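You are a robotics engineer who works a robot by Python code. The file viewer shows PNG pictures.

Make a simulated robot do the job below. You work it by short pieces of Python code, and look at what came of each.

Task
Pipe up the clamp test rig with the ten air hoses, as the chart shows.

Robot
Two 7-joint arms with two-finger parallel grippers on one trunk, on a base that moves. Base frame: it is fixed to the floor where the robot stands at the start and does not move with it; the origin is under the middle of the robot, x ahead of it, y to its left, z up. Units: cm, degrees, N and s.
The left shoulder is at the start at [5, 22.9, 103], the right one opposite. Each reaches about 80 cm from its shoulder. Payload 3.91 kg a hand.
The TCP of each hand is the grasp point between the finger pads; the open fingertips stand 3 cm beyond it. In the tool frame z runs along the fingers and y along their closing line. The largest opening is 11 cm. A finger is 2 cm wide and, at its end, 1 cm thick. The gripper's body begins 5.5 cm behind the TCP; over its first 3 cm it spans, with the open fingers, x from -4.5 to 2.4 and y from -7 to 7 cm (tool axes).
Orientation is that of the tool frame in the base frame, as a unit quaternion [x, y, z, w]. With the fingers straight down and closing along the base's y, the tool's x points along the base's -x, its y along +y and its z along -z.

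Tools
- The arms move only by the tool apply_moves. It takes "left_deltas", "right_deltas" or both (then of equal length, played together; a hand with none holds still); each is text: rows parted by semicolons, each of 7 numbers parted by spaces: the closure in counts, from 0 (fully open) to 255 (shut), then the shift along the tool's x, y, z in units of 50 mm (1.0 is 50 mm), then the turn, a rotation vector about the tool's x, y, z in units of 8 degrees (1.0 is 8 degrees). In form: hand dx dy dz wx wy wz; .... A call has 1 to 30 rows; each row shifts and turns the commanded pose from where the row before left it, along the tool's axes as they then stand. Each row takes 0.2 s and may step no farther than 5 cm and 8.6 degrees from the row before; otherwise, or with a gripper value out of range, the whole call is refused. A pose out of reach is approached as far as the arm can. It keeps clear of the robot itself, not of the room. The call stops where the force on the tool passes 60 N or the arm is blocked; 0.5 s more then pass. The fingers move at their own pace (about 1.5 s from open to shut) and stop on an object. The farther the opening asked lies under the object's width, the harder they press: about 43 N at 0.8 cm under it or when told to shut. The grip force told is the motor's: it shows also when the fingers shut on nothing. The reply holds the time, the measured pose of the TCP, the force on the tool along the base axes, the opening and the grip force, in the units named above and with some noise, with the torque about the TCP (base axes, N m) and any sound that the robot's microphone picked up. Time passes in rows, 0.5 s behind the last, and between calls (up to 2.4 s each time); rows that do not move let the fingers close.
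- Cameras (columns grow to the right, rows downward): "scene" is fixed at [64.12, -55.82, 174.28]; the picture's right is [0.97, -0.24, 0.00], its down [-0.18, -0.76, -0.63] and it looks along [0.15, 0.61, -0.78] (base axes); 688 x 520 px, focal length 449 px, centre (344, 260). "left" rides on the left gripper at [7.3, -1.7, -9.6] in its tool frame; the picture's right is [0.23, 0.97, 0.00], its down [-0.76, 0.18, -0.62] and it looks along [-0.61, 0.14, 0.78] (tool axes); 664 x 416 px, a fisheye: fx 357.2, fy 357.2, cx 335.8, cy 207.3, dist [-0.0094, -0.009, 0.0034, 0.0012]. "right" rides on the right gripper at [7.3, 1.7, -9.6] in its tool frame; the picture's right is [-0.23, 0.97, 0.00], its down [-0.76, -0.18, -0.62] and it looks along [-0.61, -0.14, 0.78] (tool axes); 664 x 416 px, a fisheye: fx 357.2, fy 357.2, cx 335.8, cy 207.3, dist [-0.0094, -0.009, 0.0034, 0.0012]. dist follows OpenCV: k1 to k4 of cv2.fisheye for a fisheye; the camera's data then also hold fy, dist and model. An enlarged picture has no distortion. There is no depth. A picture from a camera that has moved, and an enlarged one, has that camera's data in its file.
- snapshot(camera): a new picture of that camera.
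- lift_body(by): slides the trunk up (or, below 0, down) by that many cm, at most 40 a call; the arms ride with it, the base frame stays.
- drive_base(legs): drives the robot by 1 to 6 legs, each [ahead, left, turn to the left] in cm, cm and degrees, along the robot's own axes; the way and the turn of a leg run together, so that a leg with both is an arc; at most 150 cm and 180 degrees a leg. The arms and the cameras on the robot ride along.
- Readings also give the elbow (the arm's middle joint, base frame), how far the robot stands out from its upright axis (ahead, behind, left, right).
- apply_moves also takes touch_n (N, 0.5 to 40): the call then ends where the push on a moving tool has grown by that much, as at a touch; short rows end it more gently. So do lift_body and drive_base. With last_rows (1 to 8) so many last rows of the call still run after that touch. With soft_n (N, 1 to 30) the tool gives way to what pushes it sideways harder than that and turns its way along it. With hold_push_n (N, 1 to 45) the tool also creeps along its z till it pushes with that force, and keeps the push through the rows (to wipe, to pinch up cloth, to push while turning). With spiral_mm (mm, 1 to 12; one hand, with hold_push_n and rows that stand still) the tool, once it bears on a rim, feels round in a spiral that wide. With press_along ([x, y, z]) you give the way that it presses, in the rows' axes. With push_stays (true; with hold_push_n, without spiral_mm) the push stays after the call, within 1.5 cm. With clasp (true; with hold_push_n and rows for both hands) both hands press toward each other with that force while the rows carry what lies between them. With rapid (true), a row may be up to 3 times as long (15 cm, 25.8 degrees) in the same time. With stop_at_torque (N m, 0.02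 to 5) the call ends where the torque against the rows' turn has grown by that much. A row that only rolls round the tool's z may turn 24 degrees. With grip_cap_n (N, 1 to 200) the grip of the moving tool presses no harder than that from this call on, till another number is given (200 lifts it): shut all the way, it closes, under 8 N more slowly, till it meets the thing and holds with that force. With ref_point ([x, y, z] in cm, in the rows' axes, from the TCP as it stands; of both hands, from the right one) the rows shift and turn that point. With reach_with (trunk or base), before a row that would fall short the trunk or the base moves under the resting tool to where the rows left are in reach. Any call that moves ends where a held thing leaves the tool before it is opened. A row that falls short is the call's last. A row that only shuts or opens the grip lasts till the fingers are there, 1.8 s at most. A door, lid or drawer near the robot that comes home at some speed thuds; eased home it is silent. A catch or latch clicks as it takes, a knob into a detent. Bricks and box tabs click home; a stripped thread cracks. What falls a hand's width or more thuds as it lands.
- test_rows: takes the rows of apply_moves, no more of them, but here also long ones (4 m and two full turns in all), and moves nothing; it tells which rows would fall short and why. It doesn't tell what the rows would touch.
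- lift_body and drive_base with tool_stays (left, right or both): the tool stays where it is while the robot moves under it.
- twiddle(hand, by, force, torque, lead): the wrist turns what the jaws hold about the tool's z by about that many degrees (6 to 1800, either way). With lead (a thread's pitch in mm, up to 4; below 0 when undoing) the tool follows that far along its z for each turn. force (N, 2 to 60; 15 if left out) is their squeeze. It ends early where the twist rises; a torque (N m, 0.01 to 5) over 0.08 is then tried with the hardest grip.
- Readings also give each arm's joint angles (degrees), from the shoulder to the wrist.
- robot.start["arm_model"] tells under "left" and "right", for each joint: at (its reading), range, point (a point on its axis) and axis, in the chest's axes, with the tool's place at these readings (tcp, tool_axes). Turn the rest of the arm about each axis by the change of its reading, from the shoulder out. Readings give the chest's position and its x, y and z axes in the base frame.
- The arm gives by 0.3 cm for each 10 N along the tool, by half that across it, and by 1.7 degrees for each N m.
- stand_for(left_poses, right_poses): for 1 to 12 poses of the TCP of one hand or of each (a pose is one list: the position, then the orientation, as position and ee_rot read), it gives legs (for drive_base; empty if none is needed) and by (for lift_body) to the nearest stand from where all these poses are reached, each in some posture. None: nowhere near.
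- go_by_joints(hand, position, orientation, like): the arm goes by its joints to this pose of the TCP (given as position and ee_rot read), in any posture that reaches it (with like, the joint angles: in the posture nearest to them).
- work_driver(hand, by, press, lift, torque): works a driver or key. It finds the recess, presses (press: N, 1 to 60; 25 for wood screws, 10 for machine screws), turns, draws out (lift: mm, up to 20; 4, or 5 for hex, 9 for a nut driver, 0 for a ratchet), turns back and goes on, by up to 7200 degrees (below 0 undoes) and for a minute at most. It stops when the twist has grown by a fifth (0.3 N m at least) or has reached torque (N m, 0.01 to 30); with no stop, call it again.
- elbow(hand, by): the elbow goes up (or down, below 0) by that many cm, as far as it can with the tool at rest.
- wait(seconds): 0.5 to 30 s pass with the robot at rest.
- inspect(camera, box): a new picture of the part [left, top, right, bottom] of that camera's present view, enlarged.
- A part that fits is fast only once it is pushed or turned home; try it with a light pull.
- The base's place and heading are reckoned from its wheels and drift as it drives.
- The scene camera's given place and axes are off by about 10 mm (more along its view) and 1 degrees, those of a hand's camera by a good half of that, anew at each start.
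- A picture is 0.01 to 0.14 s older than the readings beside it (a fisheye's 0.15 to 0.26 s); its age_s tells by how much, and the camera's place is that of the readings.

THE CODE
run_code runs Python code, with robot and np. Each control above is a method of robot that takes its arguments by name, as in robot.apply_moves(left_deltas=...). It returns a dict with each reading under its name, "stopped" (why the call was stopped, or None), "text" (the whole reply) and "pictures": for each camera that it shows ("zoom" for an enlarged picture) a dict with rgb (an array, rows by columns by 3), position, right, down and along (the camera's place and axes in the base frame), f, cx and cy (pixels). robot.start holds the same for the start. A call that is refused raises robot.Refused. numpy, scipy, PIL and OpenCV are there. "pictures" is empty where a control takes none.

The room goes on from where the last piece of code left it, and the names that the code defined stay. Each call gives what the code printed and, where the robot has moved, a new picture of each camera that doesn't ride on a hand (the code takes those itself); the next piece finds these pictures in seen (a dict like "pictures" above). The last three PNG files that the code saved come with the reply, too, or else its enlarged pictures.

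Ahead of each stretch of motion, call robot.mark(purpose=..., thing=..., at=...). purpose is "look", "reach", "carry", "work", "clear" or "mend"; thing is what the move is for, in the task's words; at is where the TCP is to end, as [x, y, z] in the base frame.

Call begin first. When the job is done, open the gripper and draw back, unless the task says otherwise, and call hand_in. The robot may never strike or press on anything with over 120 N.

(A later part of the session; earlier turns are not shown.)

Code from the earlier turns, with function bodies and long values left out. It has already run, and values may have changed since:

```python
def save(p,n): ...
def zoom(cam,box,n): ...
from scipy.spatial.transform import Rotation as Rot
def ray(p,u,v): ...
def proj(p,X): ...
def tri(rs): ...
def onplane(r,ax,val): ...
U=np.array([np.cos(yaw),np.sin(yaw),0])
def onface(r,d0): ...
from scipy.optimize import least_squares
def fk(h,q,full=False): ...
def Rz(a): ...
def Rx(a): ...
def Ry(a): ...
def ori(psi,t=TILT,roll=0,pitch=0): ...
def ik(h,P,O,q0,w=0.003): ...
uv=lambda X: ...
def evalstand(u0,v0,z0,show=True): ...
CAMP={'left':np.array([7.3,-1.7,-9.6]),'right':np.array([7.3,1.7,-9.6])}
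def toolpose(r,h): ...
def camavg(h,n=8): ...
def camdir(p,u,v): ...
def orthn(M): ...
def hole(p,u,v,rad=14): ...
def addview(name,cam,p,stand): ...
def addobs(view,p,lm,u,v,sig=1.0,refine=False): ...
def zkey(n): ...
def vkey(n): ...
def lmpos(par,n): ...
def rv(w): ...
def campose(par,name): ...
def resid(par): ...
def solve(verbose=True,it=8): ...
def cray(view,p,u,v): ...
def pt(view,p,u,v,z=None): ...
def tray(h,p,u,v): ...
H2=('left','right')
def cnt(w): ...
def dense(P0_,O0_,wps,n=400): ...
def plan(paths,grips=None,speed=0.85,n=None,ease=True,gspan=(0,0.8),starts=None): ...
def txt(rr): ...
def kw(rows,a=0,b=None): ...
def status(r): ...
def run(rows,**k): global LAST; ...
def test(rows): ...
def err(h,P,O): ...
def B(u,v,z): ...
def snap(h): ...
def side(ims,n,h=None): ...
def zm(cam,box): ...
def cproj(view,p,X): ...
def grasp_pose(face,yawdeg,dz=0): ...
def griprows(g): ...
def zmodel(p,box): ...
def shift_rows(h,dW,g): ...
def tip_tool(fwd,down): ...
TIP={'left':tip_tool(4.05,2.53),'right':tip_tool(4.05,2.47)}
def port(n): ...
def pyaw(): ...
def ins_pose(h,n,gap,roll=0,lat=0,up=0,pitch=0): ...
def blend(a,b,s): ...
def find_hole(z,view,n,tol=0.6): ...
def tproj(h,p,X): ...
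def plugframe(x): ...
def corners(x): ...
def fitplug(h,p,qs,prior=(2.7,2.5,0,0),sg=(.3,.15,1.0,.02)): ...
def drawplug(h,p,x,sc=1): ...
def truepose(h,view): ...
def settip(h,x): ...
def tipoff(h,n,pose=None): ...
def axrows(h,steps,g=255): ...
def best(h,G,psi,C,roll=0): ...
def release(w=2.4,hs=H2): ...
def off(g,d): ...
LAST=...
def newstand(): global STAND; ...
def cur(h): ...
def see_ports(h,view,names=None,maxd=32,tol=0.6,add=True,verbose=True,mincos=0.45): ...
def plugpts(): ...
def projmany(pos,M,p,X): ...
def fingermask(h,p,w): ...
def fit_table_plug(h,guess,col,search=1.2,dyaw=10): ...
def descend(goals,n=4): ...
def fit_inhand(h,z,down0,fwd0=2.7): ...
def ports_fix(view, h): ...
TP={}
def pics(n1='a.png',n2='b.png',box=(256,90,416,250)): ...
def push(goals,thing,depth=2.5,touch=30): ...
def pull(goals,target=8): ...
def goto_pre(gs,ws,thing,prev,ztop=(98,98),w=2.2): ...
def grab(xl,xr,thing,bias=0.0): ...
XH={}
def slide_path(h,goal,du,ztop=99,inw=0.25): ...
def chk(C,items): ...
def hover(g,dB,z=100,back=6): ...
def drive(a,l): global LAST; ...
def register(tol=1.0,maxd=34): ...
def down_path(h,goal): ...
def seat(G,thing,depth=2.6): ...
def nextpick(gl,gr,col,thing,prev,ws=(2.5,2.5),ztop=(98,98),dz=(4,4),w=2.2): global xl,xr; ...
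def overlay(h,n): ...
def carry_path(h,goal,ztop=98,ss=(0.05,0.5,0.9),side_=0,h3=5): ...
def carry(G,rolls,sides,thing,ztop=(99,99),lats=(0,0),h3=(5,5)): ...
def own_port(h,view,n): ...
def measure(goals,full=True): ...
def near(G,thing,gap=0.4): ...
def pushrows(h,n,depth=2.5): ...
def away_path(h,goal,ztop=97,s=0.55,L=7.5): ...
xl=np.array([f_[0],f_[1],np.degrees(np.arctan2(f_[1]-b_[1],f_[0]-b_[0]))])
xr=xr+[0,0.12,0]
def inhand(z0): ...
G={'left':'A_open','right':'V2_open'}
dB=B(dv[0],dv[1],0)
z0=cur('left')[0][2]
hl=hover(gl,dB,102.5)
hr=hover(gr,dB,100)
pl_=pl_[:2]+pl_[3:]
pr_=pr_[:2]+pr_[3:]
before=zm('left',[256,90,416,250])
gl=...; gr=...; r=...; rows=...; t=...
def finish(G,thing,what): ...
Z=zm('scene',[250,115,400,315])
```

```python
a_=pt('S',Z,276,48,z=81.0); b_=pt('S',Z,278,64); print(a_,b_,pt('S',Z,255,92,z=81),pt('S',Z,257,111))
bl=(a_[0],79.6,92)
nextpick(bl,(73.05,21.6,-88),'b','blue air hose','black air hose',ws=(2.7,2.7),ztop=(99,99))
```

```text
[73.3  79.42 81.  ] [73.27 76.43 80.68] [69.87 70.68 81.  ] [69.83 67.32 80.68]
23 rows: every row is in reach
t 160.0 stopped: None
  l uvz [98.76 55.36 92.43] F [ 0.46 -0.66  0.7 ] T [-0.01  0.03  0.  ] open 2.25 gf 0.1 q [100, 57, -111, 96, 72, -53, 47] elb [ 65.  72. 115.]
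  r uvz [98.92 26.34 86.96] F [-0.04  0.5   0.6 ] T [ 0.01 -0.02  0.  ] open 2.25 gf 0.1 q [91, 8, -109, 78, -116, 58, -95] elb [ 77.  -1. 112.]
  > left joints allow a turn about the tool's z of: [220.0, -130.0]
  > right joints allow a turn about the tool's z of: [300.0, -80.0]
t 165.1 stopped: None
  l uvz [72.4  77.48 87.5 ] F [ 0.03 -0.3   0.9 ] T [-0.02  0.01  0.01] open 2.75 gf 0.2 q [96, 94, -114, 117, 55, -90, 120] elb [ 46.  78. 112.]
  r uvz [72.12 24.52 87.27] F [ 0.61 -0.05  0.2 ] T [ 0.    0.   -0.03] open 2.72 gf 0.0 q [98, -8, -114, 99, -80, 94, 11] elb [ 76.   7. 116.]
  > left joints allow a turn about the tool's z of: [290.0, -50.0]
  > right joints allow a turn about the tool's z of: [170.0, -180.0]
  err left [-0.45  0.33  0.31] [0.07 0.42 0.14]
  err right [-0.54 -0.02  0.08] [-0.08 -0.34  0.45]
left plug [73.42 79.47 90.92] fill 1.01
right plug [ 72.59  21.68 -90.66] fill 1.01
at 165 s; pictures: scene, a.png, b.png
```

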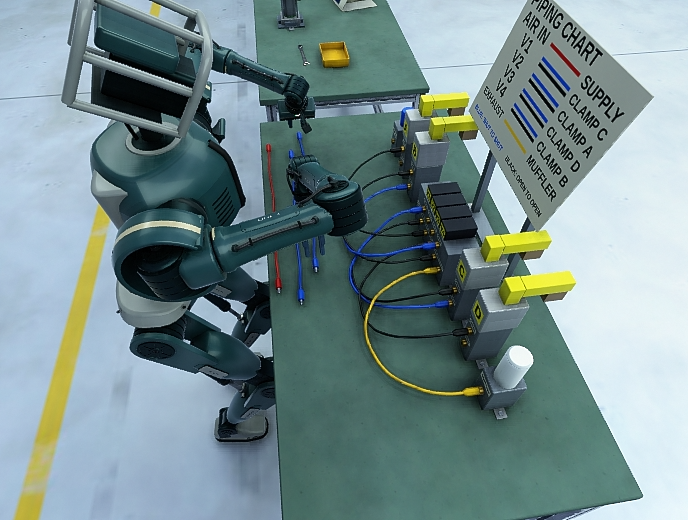

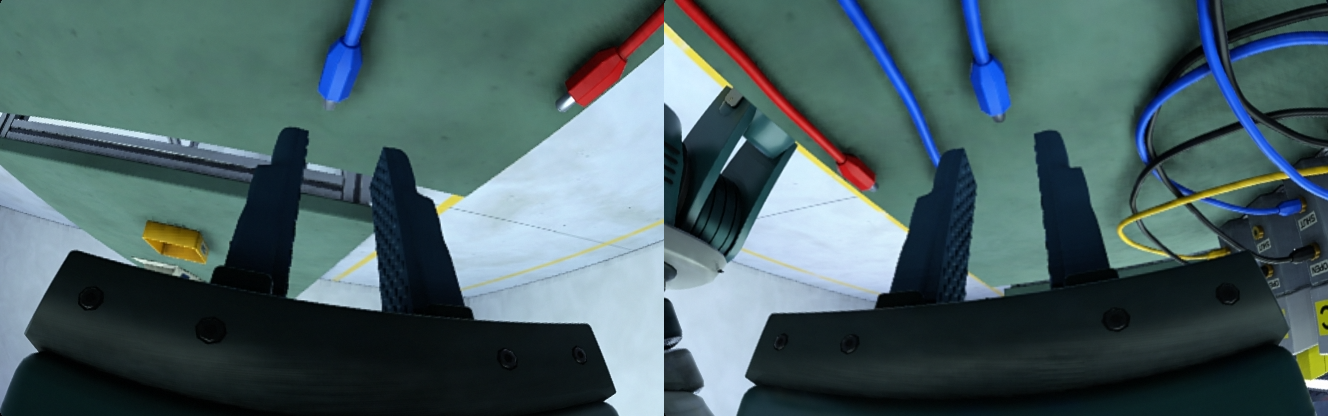

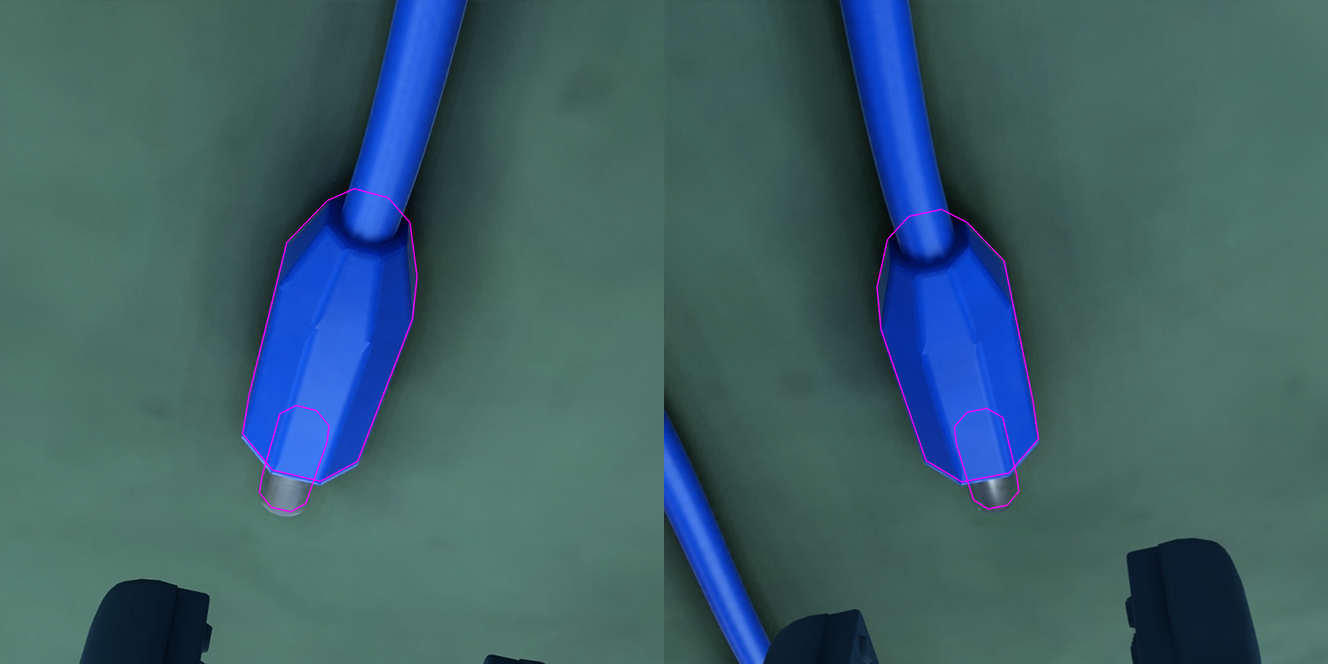

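```python
if grab(xl,xr,'blue air hose'):
    G={'left':'A_shut','right':'V2_shut'}
    carry(G,(-36,0),(2.5,0),'blue air hose',ztop=(99,102),lats=(0.2,0),h3=(5,5))
```

```text
t 167.2 stopped: None
  l uvz [72.71 76.89 83.19] F [ 0.42 -0.17 -0.3 ] T [0.02 0.03 0.  ] open 2.75 gf 0.1 q [91, 90, -118, 114, 52, -82, 125] elb [ 48.  78. 112.]
  r uvz [72.42 24.58 83.1 ] F [-0.52  0.16  0.9 ] T [-0.01 -0.    0.02] open 2.72 gf 0.0 q [93, -9, -117, 94, -82, 91, 12] elb [ 77.   8. 114.]
  > left joints allow a turn about the tool's z of: [290.0, -40.0]
  > right joints allow a turn about the tool's z of: [170.0, -180.0]
  err left [-0.21 -0.12  0.  ] [ 0.09  0.13 -0.19]
  err right [ 0.09 -0.04 -0.09] [-0.13  0.26 -0.32]
t 167.8 stopped: None
  l uvz [72.7  76.89 83.19] F [0.62 0.96 0.3 ] T [-0.03  0.04  0.03] open 1.34 gf 43.3 q [91, 90, -118, 114, 52, -82, 125] elb [ 48.  78. 112.]
  r uvz [72.43 24.58 83.1 ] F [ 0.74 -0.44  0.6 ] T [ 0.01 -0.03 -0.01] open 1.37 gf 43.1 q [93, -9, -118, 94, -82, 91, 12] elb [ 77.   8. 114.]
  > left joints allow a turn about the tool's z of: [290.0, -40.0]
  > right joints allow a turn about the tool's z of: [170.0, -180.0]
left in hand [2.92 2.53 0.   0.  ] prior down 2.53
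right in hand [2.77 2.42 0.   0.  ] prior down 2.47
[74.42 75.65 90.19] [73.92 24.43 90.1 ]
[85.   66.71 99.  ] [ 84.72  25.26 102.  ]
[94.4  61.26 91.45] [94.32 26.   96.53]
[96.75 56.77 86.45] [96.72 26.18 91.53]
21 rows: every row is in reach
t 172.4 stopped: None
  l uvz [96.42 57.06 86.59] F [0.7  0.06 0.2 ] T [0.02 0.   0.06] open 1.34 gf 43.2 q [80, 67, -102, 86, 123, -32, 5] elb [ 60.  74. 110.]
  r uvz [96.54 26.6  91.66] F [-0.38 -1.44  0.2 ] T [-0.03 -0.01 -0.02] open 1.37 gf 43.0 q [99, 6, -112, 83, -109, 65, -94] elb [ 77.  -0. 118.]
  > left joints allow a turn about the tool's z of: [180.0, -190.0]
  > right joints allow a turn about the tool's z of: [300.0, -80.0]
  err left [ 0.12 -0.06  0.14] [-0.09 -0.06 -0.13]
  err right [0.13 0.07 0.13] [0.19 0.07 0.29]
left sees []
left own rim not seen 6
right sees ['supply']
right own rim 19 pts, off [-0.03  0.02] rms 0.005
left A_shut tip off [-0.91  0.15 -0.03] reading [-1.12  0.12  0.14] axis [-0.11  0.08] res None
right V2_shut tip off [-0.91  0.03  0.  ] reading [-1.11  0.09  0.13] axis [ 0.18 -0.18] res 0.2
at 172 s; pictures: scene, b.png, a.png, c.png
```

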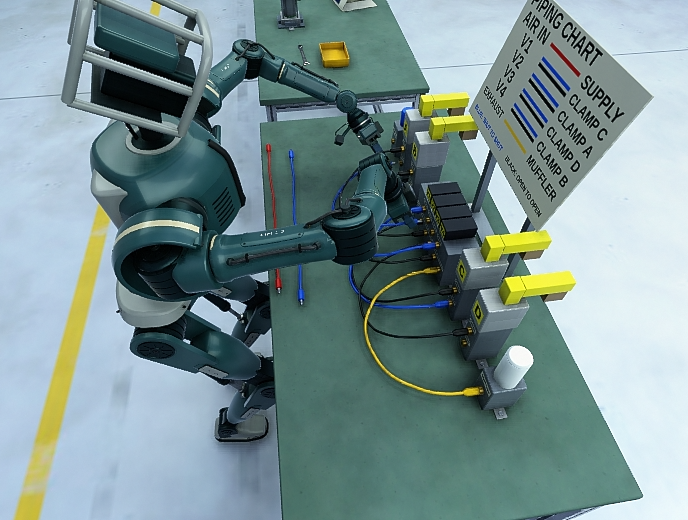

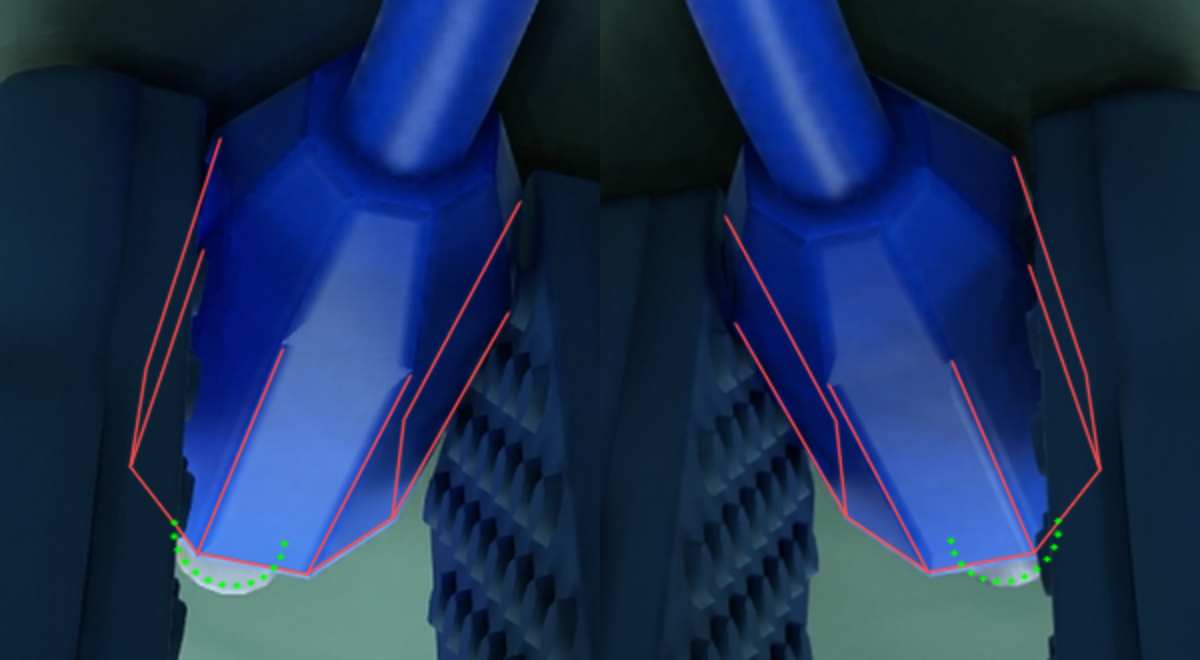

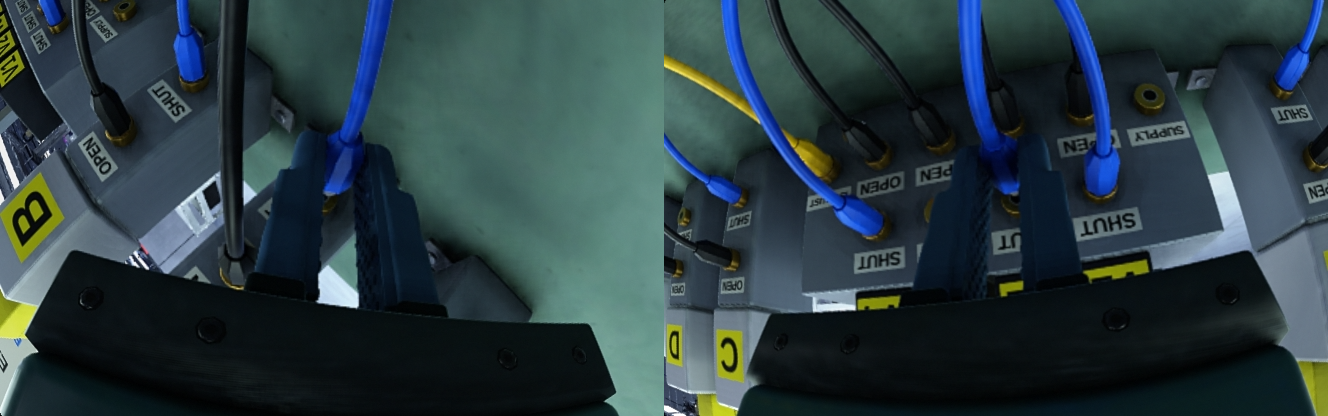

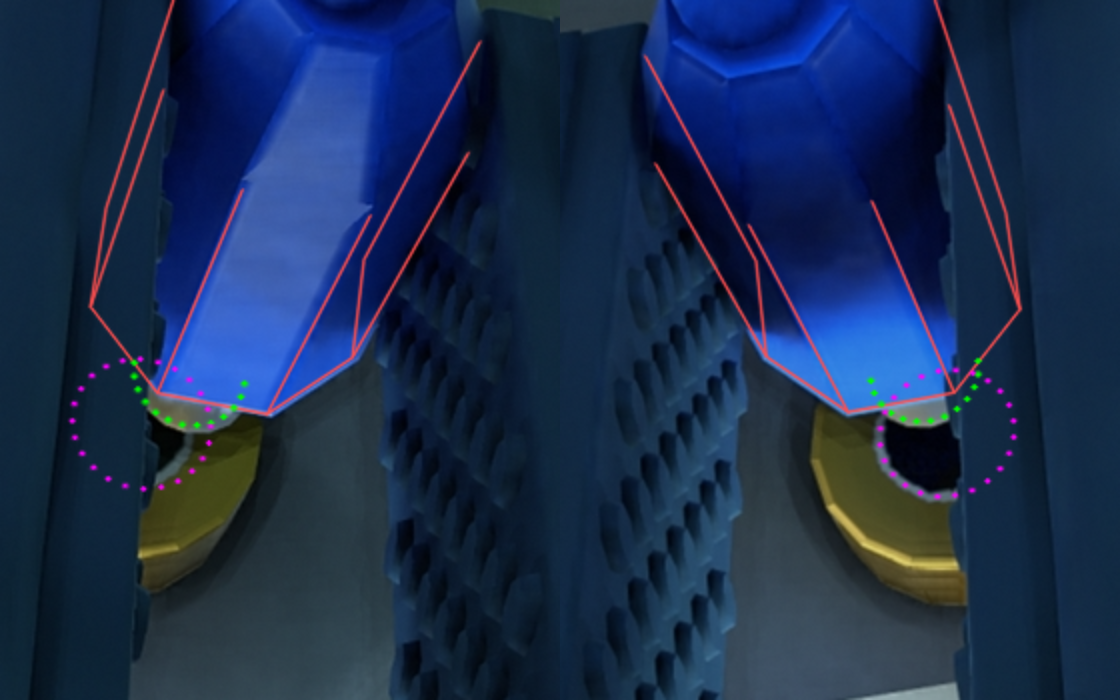

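```python
XH['left'][2]=-1.5; XH['left'][1]-=0.01; settip('left',XH['left'])
P,O=TP['left']; TP['left']=(P+O[:,1]*0.12,O)
near(G,'blue air hose',gap=0.45)
```

```text
t 173.2 stopped: None
  l uvz [96.85 56.89 86.6 ] F [ 0.77 -0.74  0.7 ] T [ 0.01 -0.02  0.  ] open 1.34 gf 43.0 q [80, 66, -101, 85, 123, -32, 6] elb [ 60.  74. 110.]
  r uvz [96.84 26.52 91.7 ] F [-0.14  0.49  0.  ] T [ 0.03  0.   -0.02] open 1.37 gf 42.7 q [99, 6, -112, 82, -109, 65, -95] elb [ 77.   0. 117.]
  > left joints allow a turn about the tool's z of: [180.0, -190.0]
  > right joints allow a turn about the tool's z of: [300.0, -80.0]
left sees []
left own rim 21 pts, off [-0.04  0.16] rms 0.005
right sees ['supply']
right own rim 18 pts, off [-0.03  0.01] rms 0.006
left A_shut tip off [-0.62 -0.02  0.11] reading [-0.68 -0.03  0.19] axis [ 0.01 -0.05] res 0.1
right V2_shut tip off [-0.57  0.02 -0.03] reading [-0.82 -0.02  0.15] axis [ 0.17 -0.17] res 0.1
at 173 s; pictures: scene, c.png
```

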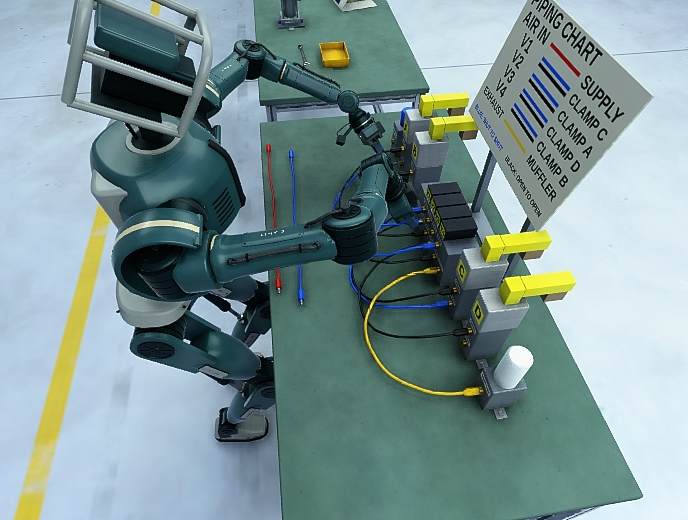

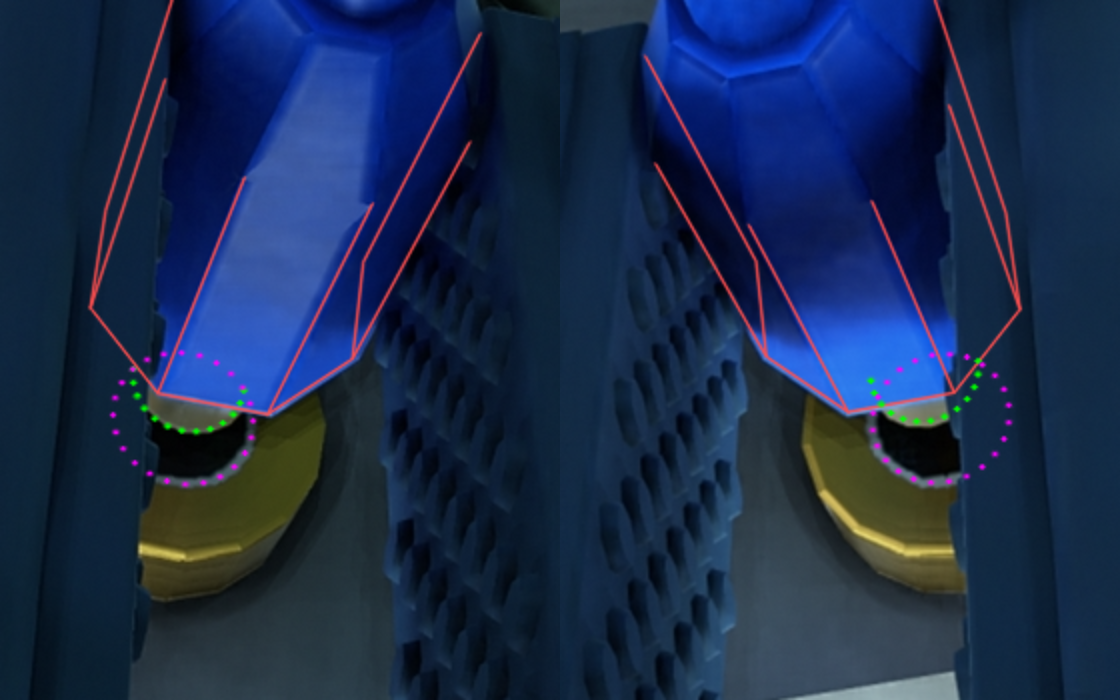

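```python
P,O=TP['left']; d=O@(TIP['left']-CAMP['left']); d/=np.linalg.norm(d); TP['left']=(P+d*0.08,O); print(tipoff('left','A_shut',TP['left']))
if seat(G,'blue air hose into clamp A SHUT and V2 SHUT'):
    nextpick((70.0,70.3,89),(67.84,12.25,-91),'b','blue air hose','blue air hose',ws=(2.7,2.7),ztop=(98,100),w=2.1)
```

```text
[-0.55 -0.04  0.08]
t 175.2 stopped: None
  l uvz [98.88 56.97 86.62] F [-21.7    0.25   3.5 ] T [-0.03  0.24 -0.23] open 1.34 gf 43.2 q [82, 61, -102, 78, 128, -36, 2] elb [ 62.  73. 110.]
  r uvz [99.06 26.61 91.65] F [-20.93  -5.21  -0.4 ] T [-0.12  0.37 -0.19] open 1.37 gf 43.0 q [98, 4, -111, 74, -106, 64, -102] elb [ 77.   1. 116.]
  > left joints allow a turn about the tool's z of: [180.0, -190.0]
  > right joints allow a turn about the tool's z of: [300.0, -70.0]
  > heard: snap, snap
left tip [ 1.28 -0.    0.13]
right tip [1.36 0.06 0.03]
t 176.3 stopped: None
  l uvz [98.85 56.86 86.35] F [ 8.03 -0.01 -2.1 ] T [ 0.01 -0.05  0.07] open 1.34 gf 42.7 q [82, 63, -103, 81, 126, -33, 4] elb [ 62.  73. 110.]
  r uvz [98.86 26.57 91.51] F [ 7.62  1.26 -0.7 ] T [ 0.03 -0.13  0.05] open 1.37 gf 42.6 q [98, 5, -111, 77, -108, 64, -99] elb [ 77.   0. 117.]
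  > left joints allow a turn about the tool's z of: [180.0, -190.0]
  > right joints allow a turn about the tool's z of: [300.0, -70.0]
left tip [ 1.33 -0.02 -0.05] pull 8.0
right tip [1.23 0.05 0.  ] pull 7.6
seated True
23 rows: every row is in reach
t 177.8 stopped: None
  l uvz [98.87 56.9  86.38] F [ 0.33  0.83 -0.3 ] T [-0.03  0.01 -0.02] open 2.11 gf 0.1 q [82, 63, -102, 80, 126, -33, 4] elb [ 62.  74. 110.]
  r uvz [99.04 26.53 91.69] F [0.8  0.07 0.7 ] T [-0.    0.03 -0.02] open 2.16 gf 0.1 q [98, 4, -111, 77, -108, 64, -99] elb [ 77.   1. 116.]
  > left joints allow a turn about the tool's z of: [180.0, -190.0]
  > right joints allow a turn about the tool's z of: [300.0, -70.0]
t 182.9 stopped: None
  l uvz [69.04 67.93 87.43] F [-1.03  0.31 -0.2 ] T [0.01 0.02 0.  ] open 2.76 gf 0.0 q [81, 91, -103, 135, 53, -97, 137] elb [ 47.  78. 112.]
  r uvz [67.06 15.3  87.21] F [-0.82  0.23 -0.2 ] T [-0.01  0.03 -0.01] open 2.62 gf 0.1 q [100, 5, -117, 122, -82, 90, 24] elb [ 77.  -0. 117.]
  > left joints allow a turn about the tool's z of: [300.0, -30.0]
  > right joints allow a turn about the tool's z of: [150.0, -190.0]
  err left [-0.44  0.09  0.24] [ 0.22 -0.07 -0.35]
  err right [-0.6   0.13  0.02] [ 0.11  0.26 -0.31]
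left plug [69.91 70.12 87.79] fill 1.01
right plug [ 67.81  12.24 -92.08] fill 1.01
at 183 s; pictures: scene, c.png, a.png, b.png
```

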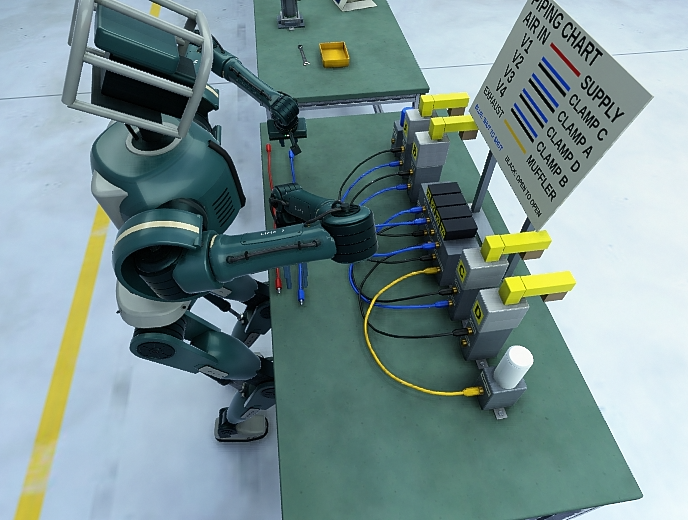

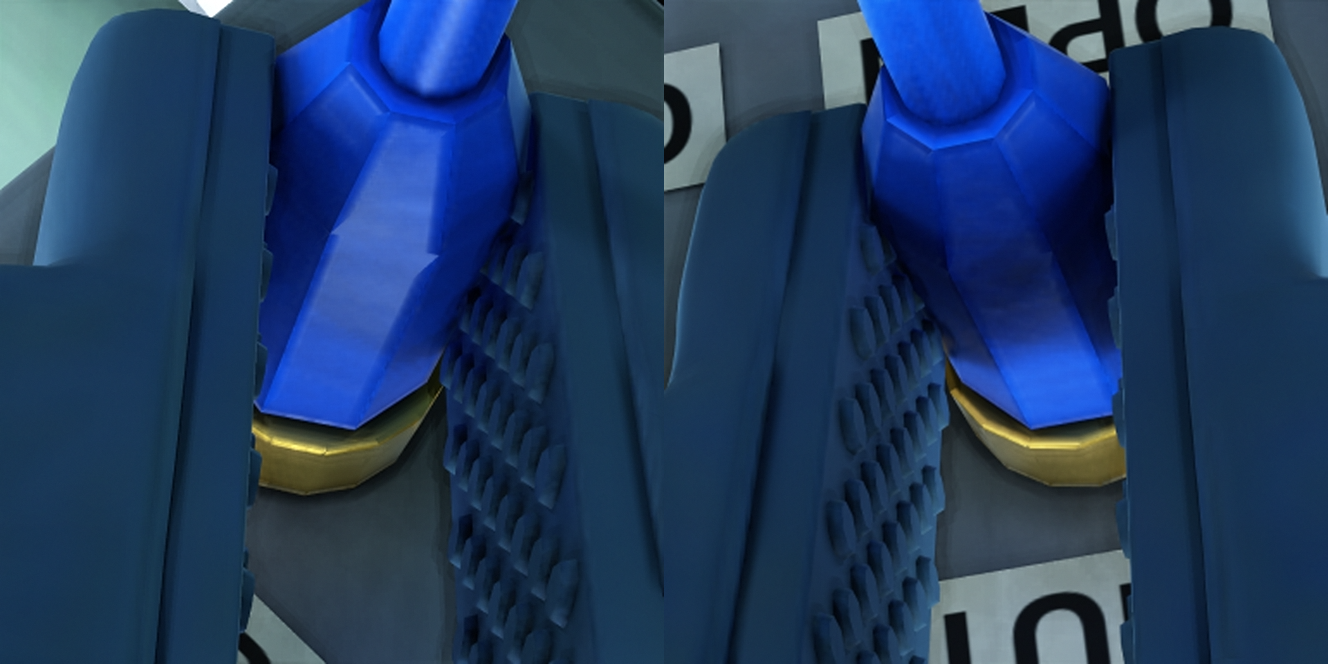

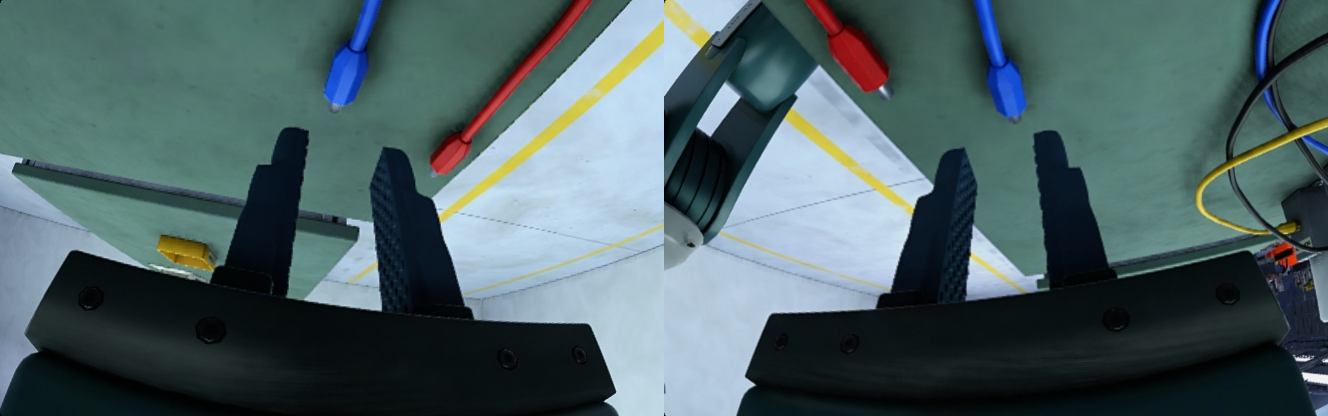

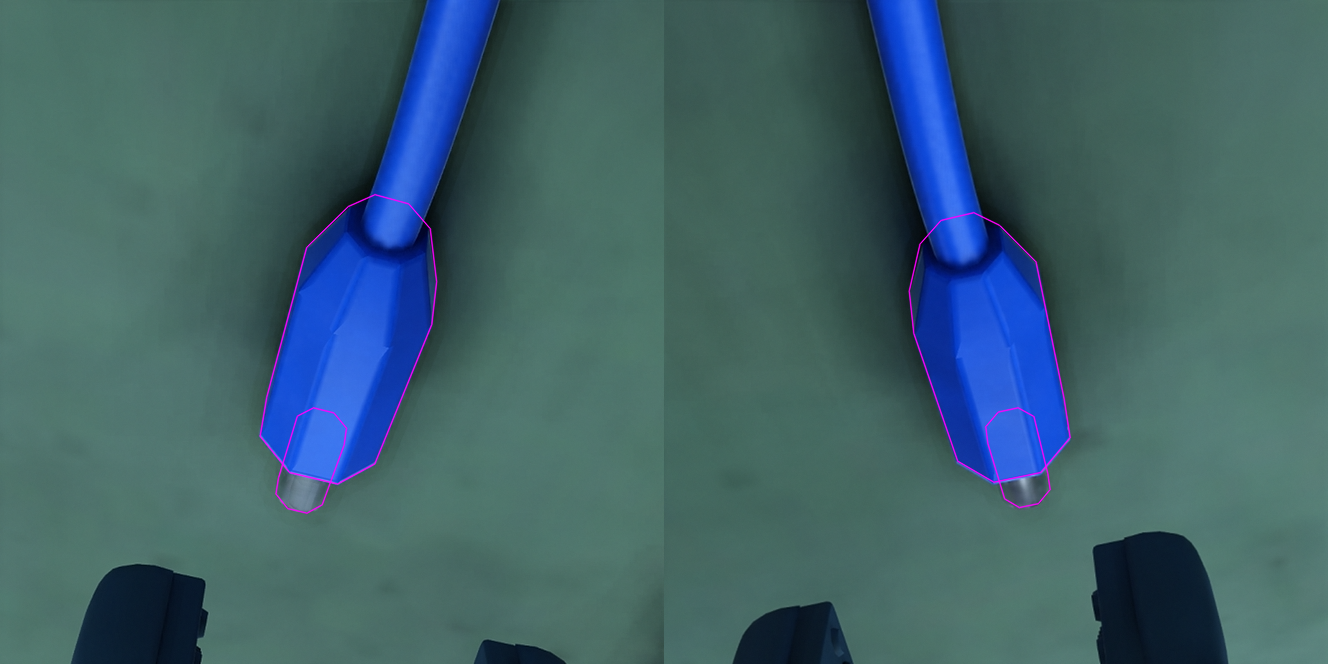

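```python
def runpaths(G,ps,thing):
    for a,b in zip(ps['left'],ps['right']): print(uv(a[0]),uv(b[0]))
    rows=plan(ps,speed=0.8); t=test(rows)
    if 'every row' not in t['text']: return False
    robot.mark(purpose='carry',thing=thing,at=list(ps['left'][-1][0]))
    r=run(rows)
    for h in H2: err(h,*ps[h][-1])
    measure(G); side([snap('left'),snap('right')],'a.png'); side([overlay(h,G[h]) for h in H2],'c.png')
    return not r['stopped']
if grab(xl,xr,'blue air hose'):
    G={'left':'V3_shut','right':'D_shut'}
    gl=ins_pose('left',G['left'],1.2,lat=-0.15); gr=ins_pose('right',G['right'],1.2,roll=35)
    pl_=carry_path('left',gl,103,ss=(0.05,0.5,0.88),side_=-4.2,h3=8); pr_=carry_path('right',gr,101,ss=(0.05,0.5,0.88),side_=-5.5,h3=10)
    pl_.insert(3,(gl[0]+B(-1.0,0.1,3.3),gl[1])); pr_.insert(3,(gr[0]+B(-1.1,-2.8,3.8),gr[1]))
    runpaths(G,{'left':pl_,'right':pr_},'blue air hose')
```

```text
t 185.0 stopped: None
  l uvz [69.14 67.66 83.23] F [ 0.17  0.42 -0.8 ] T [-0.01  0.03  0.  ] open 2.76 gf 0.2 q [76, 87, -107, 132, 48, -91, 140] elb [ 49.  78. 112.]
  r uvz [67.72 15.18 83.31] F [-0.42  0.26 -0.2 ] T [-0.    0.01 -0.02] open 2.62 gf 0.0 q [95, 4, -121, 118, -87, 88, 23] elb [ 77.   0. 115.]
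  > left joints allow a turn about the tool's z of: [310.0, -30.0]
  > right joints allow a turn about the tool's z of: [150.0, -190.0]
  err left [-0.19  0.    0.04] [-0.2   0.07 -0.02]
  err right [0.04 0.01 0.12] [-0.14  0.22  0.36]
t 185.8 stopped: None
  l uvz [69.13 67.66 83.23] F [-0.08 -0.21 -0.2 ] T [-0.01  0.04 -0.01] open 1.32 gf 42.8 q [76, 87, -106, 132, 48, -91, 140] elb [ 49.  78. 112.]
  r uvz [67.71 15.2  83.27] F [-0.13  0.29  0.5 ] T [-0.02  0.03 -0.01] open 1.36 gf 42.5 q [95, 4, -121, 118, -87, 88, 24] elb [ 77.   1. 115.]
  > left joints allow a turn about the tool's z of: [310.0, -30.0]
  > right joints allow a turn about the tool's z of: [150.0, -190.0]
left in hand [2.79 2.5  0.   0.  ] prior down 2.55
right in hand [2.76 2.5  0.   0.  ] prior down 2.59
[70.96 65.15 90.23] [69.36 13.81 90.27]
[ 83.13  44.63 103.  ] [ 82.22   3.33 101.  ]
[93.42 23.11 99.61] [ 93.08 -11.02  96.46]
[95.66 21.94 94.91] [ 95.41 -11.12  90.26]
[96.66 21.84 91.61] [96.51 -8.32 86.46]
26 rows: every row is in reach
t 191.4 stopped: None
  l uvz [96.78 22.27 91.38] F [ 0.1   0.01 -0.7 ] T [ 0.04 -0.05 -0.01] open 1.32 gf 42.4 q [92, 9, -102, 84, 63, -72, 82] elb [ 77.  50. 114.]
  r uvz [96.51 -7.83 86.33] F [ 0.17  0.32 -0.2 ] T [-0.    0.01  0.01] open 1.36 gf 43.3 q [87, 66, -111, 88, -57, 28, -171] elb [ 61. -26. 111.]
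  > left joints allow a turn about the tool's z of: [260.0, -140.0]
  > right joints allow a turn about the tool's z of: [360.0, 0.0]
  err left [ 0.38  0.07 -0.23] [-0.14  0.06  0.21]
  err right [ 0.12  0.12 -0.13] [ 0.14 -0.28  0.18]
left sees ['supply']
left own rim 29 pts, off [-0.05  0.04] rms 0.006
right sees []
right own rim 18 pts, off [ 0.23 -0.21] rms 0.005
left V3_shut tip off [-0.68 -0.14 -0.26] reading [-0.77 -0.09 -0.27] axis [0.33 0.  ] res 0.3
right D_shut tip off [-0.81  0.05 -0.26] reading [-0.98  0.1  -0.14] axis [0.23 0.36] res 0.2
at 191 s; pictures: scene, b.png, a.png, c.png
```

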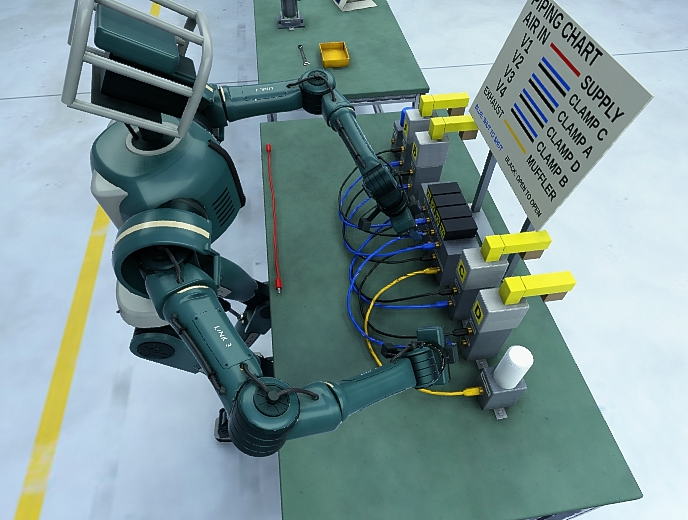

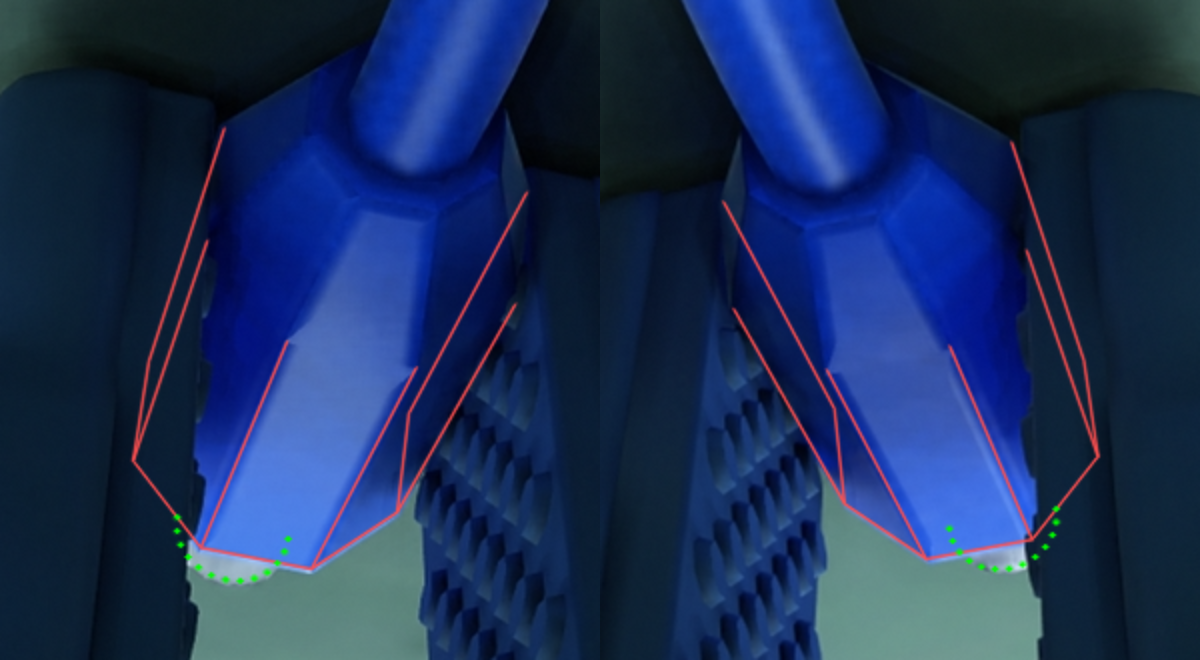

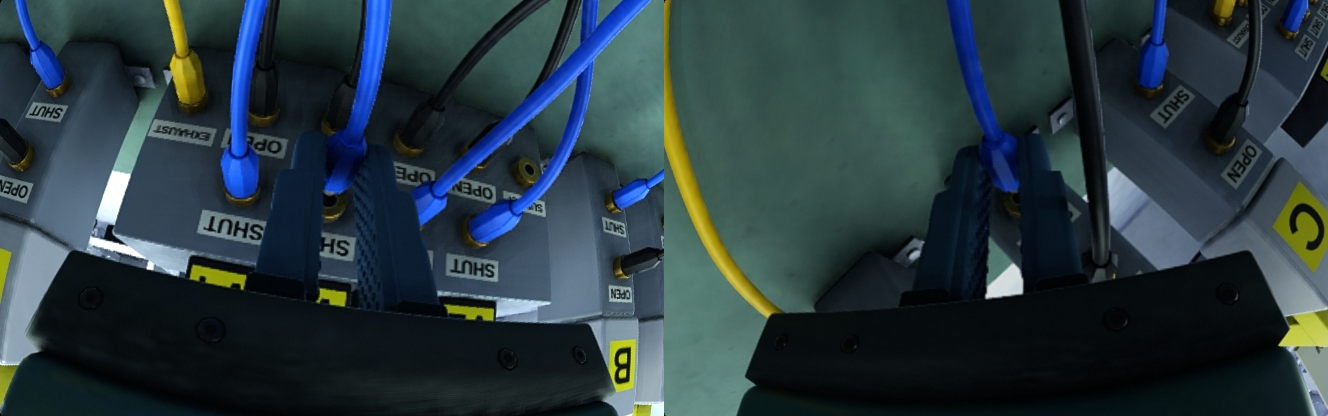

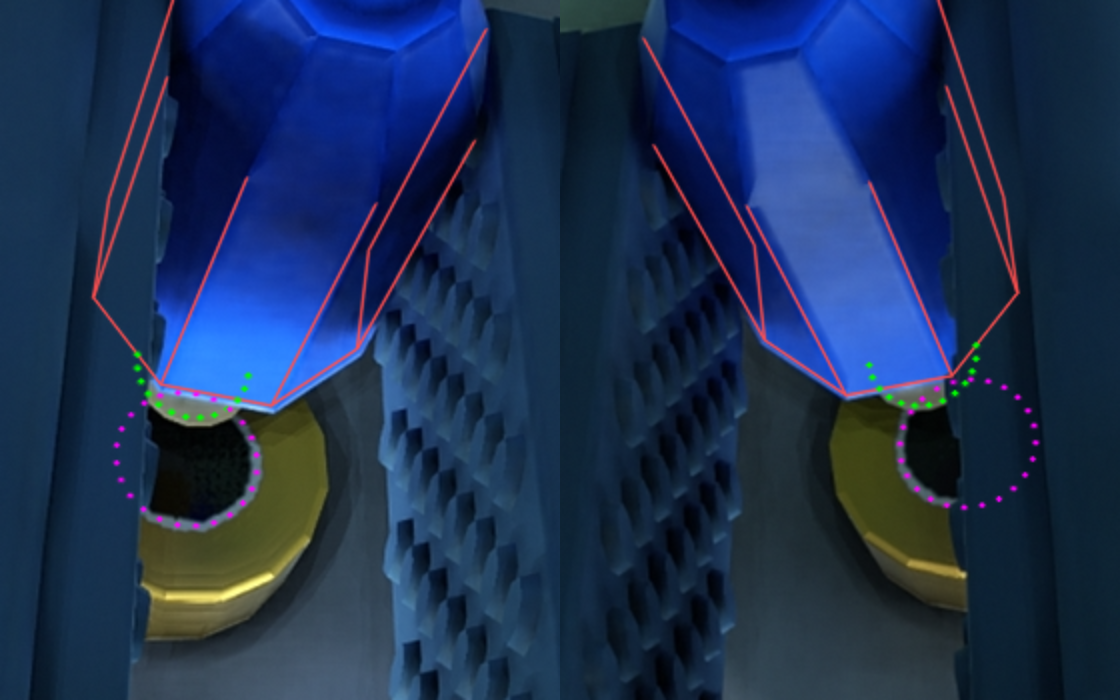

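```python
XH['left'][1]-=0.04; settip('left',XH['left'])
rows={h:pushrows(h,G[h],2.6) for h in H2}; t=test(rows)
q0=np.array(LAST['right_joint angles']); Cp=np.array(LAST['chest position']); Ca=np.array(LAST['chest axes'])
P,O=toolpose(LAST,'right'); Rc=Ca if abs(Ca[0][1]-(-0.085))>0.05 else Ca.T
print(Ca); Rc=Rz(LAST['robot x, y, heading'][2])
def swivel(P,O,q0):
    out=[]
    for d3 in (-10,-5,0,5,10,20,30,40):
        f=lambda q:np.r_[fk('right',q)[0]-Rc.T@(P-Cp),20*Rot.from_matrix(fk('right',q)[1]@(Rc.T@O).T).as_rotvec(),0.2*(q[2]-q0[2]-d3)]
        s=least_squares(f,q0); print(d3,s.x.round(0),(fk('right',s.x,1)[2][3][2]+Cp[2]).round(1))
swivel(P,O,q0); print(); swivel(P+U*3,O,q0)
```

```text
8 rows: every row is in reach
[[ 1.   -0.08 -0.  ]
 [ 0.08  1.    0.  ]
 [ 0.    0.    1.  ]]
-10 [  94.   64. -121.   88.  -49.   25. -176.] 113.2
-5 [  91.   65. -116.   88.  -53.   26. -174.] 112.4
0 [  87.   65. -111.   88.  -57.   28. -172.] 111.7
5 [  83.   66. -106.   88.  -60.   29. -170.] 110.9
10 [  80.   66. -101.   88.  -63.   30. -168.] 110.2
20 [  72.   66.  -91.   88.  -68.   33. -166.] 108.8
30 [  65.   66.  -81.   88.  -73.   36. -164.] 107.3
40 [  58.   65.  -71.   88.  -77.   39. -163.] 105.8

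-10 [  93.   58. -121.   80.  -42.   27. -182.] 113.1
-5 [  90.   59. -116.   80.  -46.   28. -179.] 112.3
0 [  87.   60. -111.   80.  -51.   29. -177.] 111.5
5 [  84.   60. -106.   80.  -55.   31. -174.] 110.7
10 [  80.   61. -101.   80.  -58.   32. -173.] 109.9
20 [  73.   61.  -91.   80.  -65.   35. -170.] 108.3
30 [  67.   61.  -81.   80.  -70.   39. -167.] 106.7
40 [  60.   60.  -71.   80.  -76.   42. -166.] 105.1
at 191 s; pictures: scene
```

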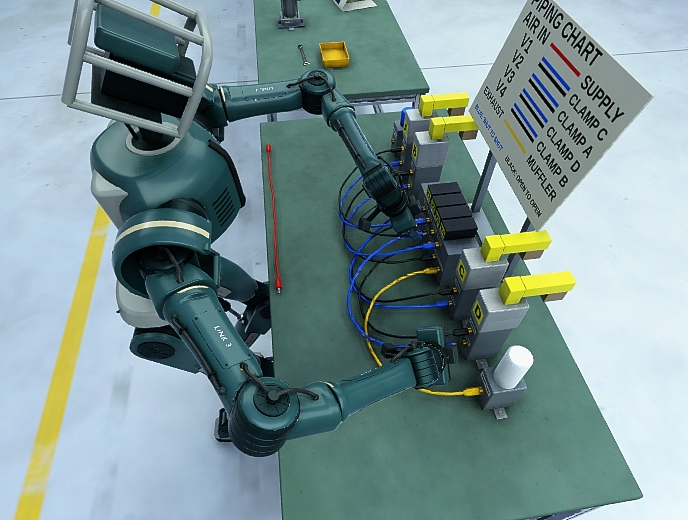

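```python
robot.mark(purpose='carry',thing='blue air hose',at=list(cur('right')[0]))
r=robot.elbow(hand='right',by=-5); LAST=r; status(r)
measure(G,full=False)
near(G,'blue air hose',gap=0.4)
```

```text
t 192.8 stopped: None
  l uvz [96.73 22.26 91.41] F [ 0.66 -0.65 -1.1 ] T [0.01 0.01 0.  ] open 1.32 gf 42.8 q [93, 9, -103, 84, 64, -71, 82] elb [ 77.  50. 114.]
  r uvz [96.55 -7.82 86.37] F [-0.43  0.36 -0.4 ] T [-0.02  0.01 -0.03] open 1.36 gf 43.3 q [63, 66, -78, 89, -74, 37, -163] elb [ 59. -27. 107.]
left sees ['supply']
left own rim 32 pts, off [-0.08  0.06] rms 0.007
right sees []
right own rim 19 pts, off [-0.12  0.1 ] rms 0.005
left V3_shut tip off [-0.7  -0.16 -0.3 ] reading [-0.82 -0.1  -0.2 ] axis [ 0.31 -0.05] res 0.3
right D_shut tip off [-0.91  0.1  -0.32] reading [-0.95  0.12 -0.11] axis [0.15 0.23] res 0.1
t 193.6 stopped: None
  l uvz [96.99 22.41 91.75] F [-0.27 -0.32 -0.7 ] T [-0.03 -0.02  0.02] open 1.32 gf 42.9 q [93, 9, -103, 84, 64, -71, 82] elb [ 77.  50. 114.]
  r uvz [97.09 -7.95 86.59] F [ 0.01 -0.1  -0.2 ] T [-0.01 -0.02 -0.02] open 1.36 gf 42.7 q [64, 66, -77, 88, -74, 38, -164] elb [ 60. -26. 107.]
  > left joints allow a turn about the tool's z of: [260.0, -140.0]
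  > right joints allow a turn about the tool's z of: [360.0, -10.0]
left sees ['supply']
left own rim 13 pts, off [-0.04  0.06] rms 0.007
right sees []
right own rim 18 pts, off [-0.08  0.05] rms 0.006
left V3_shut tip off [-0.5   0.08  0.05] reading [-0.56  0.05  0.14] axis [ 0.4  -0.02] res 0.6
right D_shut tip off [-0.33  0.06 -0.01] reading [-0.4  -0.02  0.11] axis [0.22 0.22] res 0.1
at 194 s; pictures: scene, c.png
```

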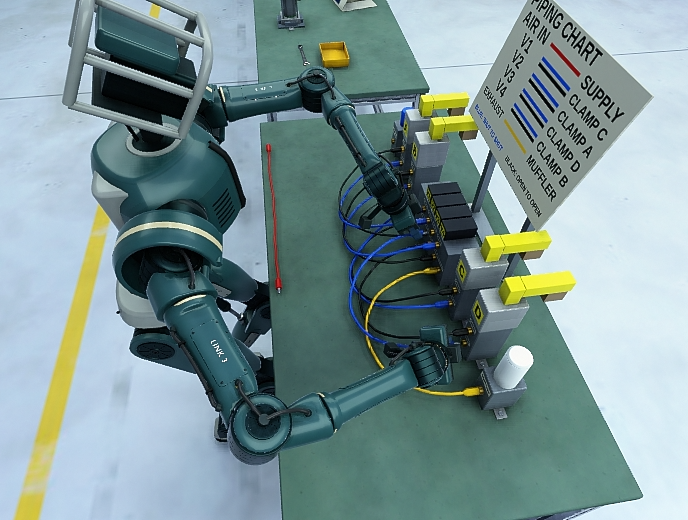

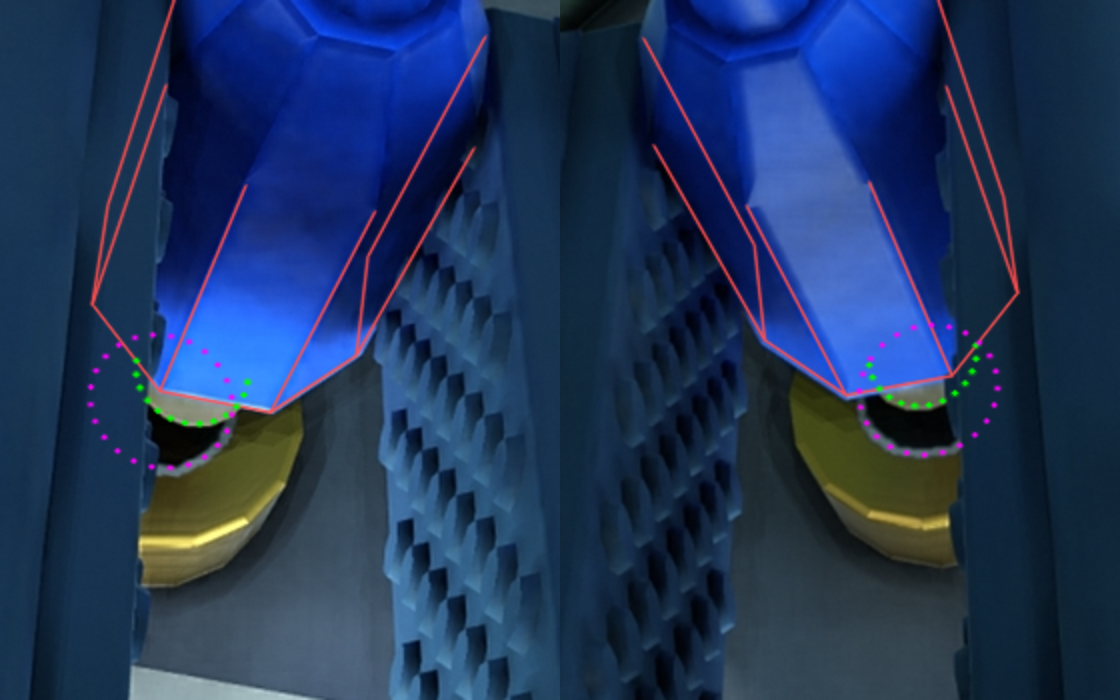

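```python
if seat(G,'blue air hose into V3 SHUT and clamp D SHUT'):
    nextpick((62.8,74.65,90),(62.67,16.55,-90),'r','red air hose','blue air hose',ws=(2.8,2.8),ztop=(100,100),w=2.1)
```

```text
t 195.5 stopped: None
  l uvz [99.01 22.3  91.64] F [-21.02   5.22   0.9 ] T [0.11 0.37 0.12] open 1.32 gf 42.9 q [92, 7, -102, 76, 67, -70, 76] elb [ 77.  49. 114.]
  r uvz [98.97 -8.   86.62] F [-18.35  -0.17   0.5 ] T [-0.01  0.29  0.15] open 1.36 gf 43.0 q [64, 61, -76, 80, -72, 42, -167] elb [ 62. -25. 106.]
  > left joints allow a turn about the tool's z of: [250.0, -140.0]
  > right joints allow a turn about the tool's z of: [360.0, 0.0]
  > heard: snap, snap
left tip [ 1.4  -0.02 -0.05]
right tip [ 1.41 -0.01  0.05]
t 196.4 stopped: None
  l uvz [98.93 22.31 91.72] F [ 9.69 -2.98 -1.3 ] T [-0.05 -0.19 -0.09] open 1.32 gf 43.0 q [92, 8, -102, 79, 64, -70, 78] elb [ 77.  50. 114.]
  r uvz [99.07 -8.   86.56] F [ 7.75  0.97 -2.7 ] T [-0.03 -0.01 -0.01] open 1.36 gf 43.2 q [64, 63, -76, 83, -73, 40, -165] elb [ 61. -26. 106.]
  > left joints allow a turn about the tool's z of: [250.0, -140.0]
  > right joints allow a turn about the tool's z of: [360.0, 0.0]
left tip [ 1.4  -0.03  0.16] pull 9.7
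right tip [ 1.57 -0.06  0.08] pull 7.7
seated True
24 rows: left hand would fall short: row 16, 17, 18, 19 (row 16: joint 4 at its end (1 is at the shoulder); short by 1.2 cm and 2.0 degrees; another posture of the arm reaches the last pose; with reach_with the robot looks for a place from which the rows are in reach)
at 196 s; pictures: scene, c.png
```

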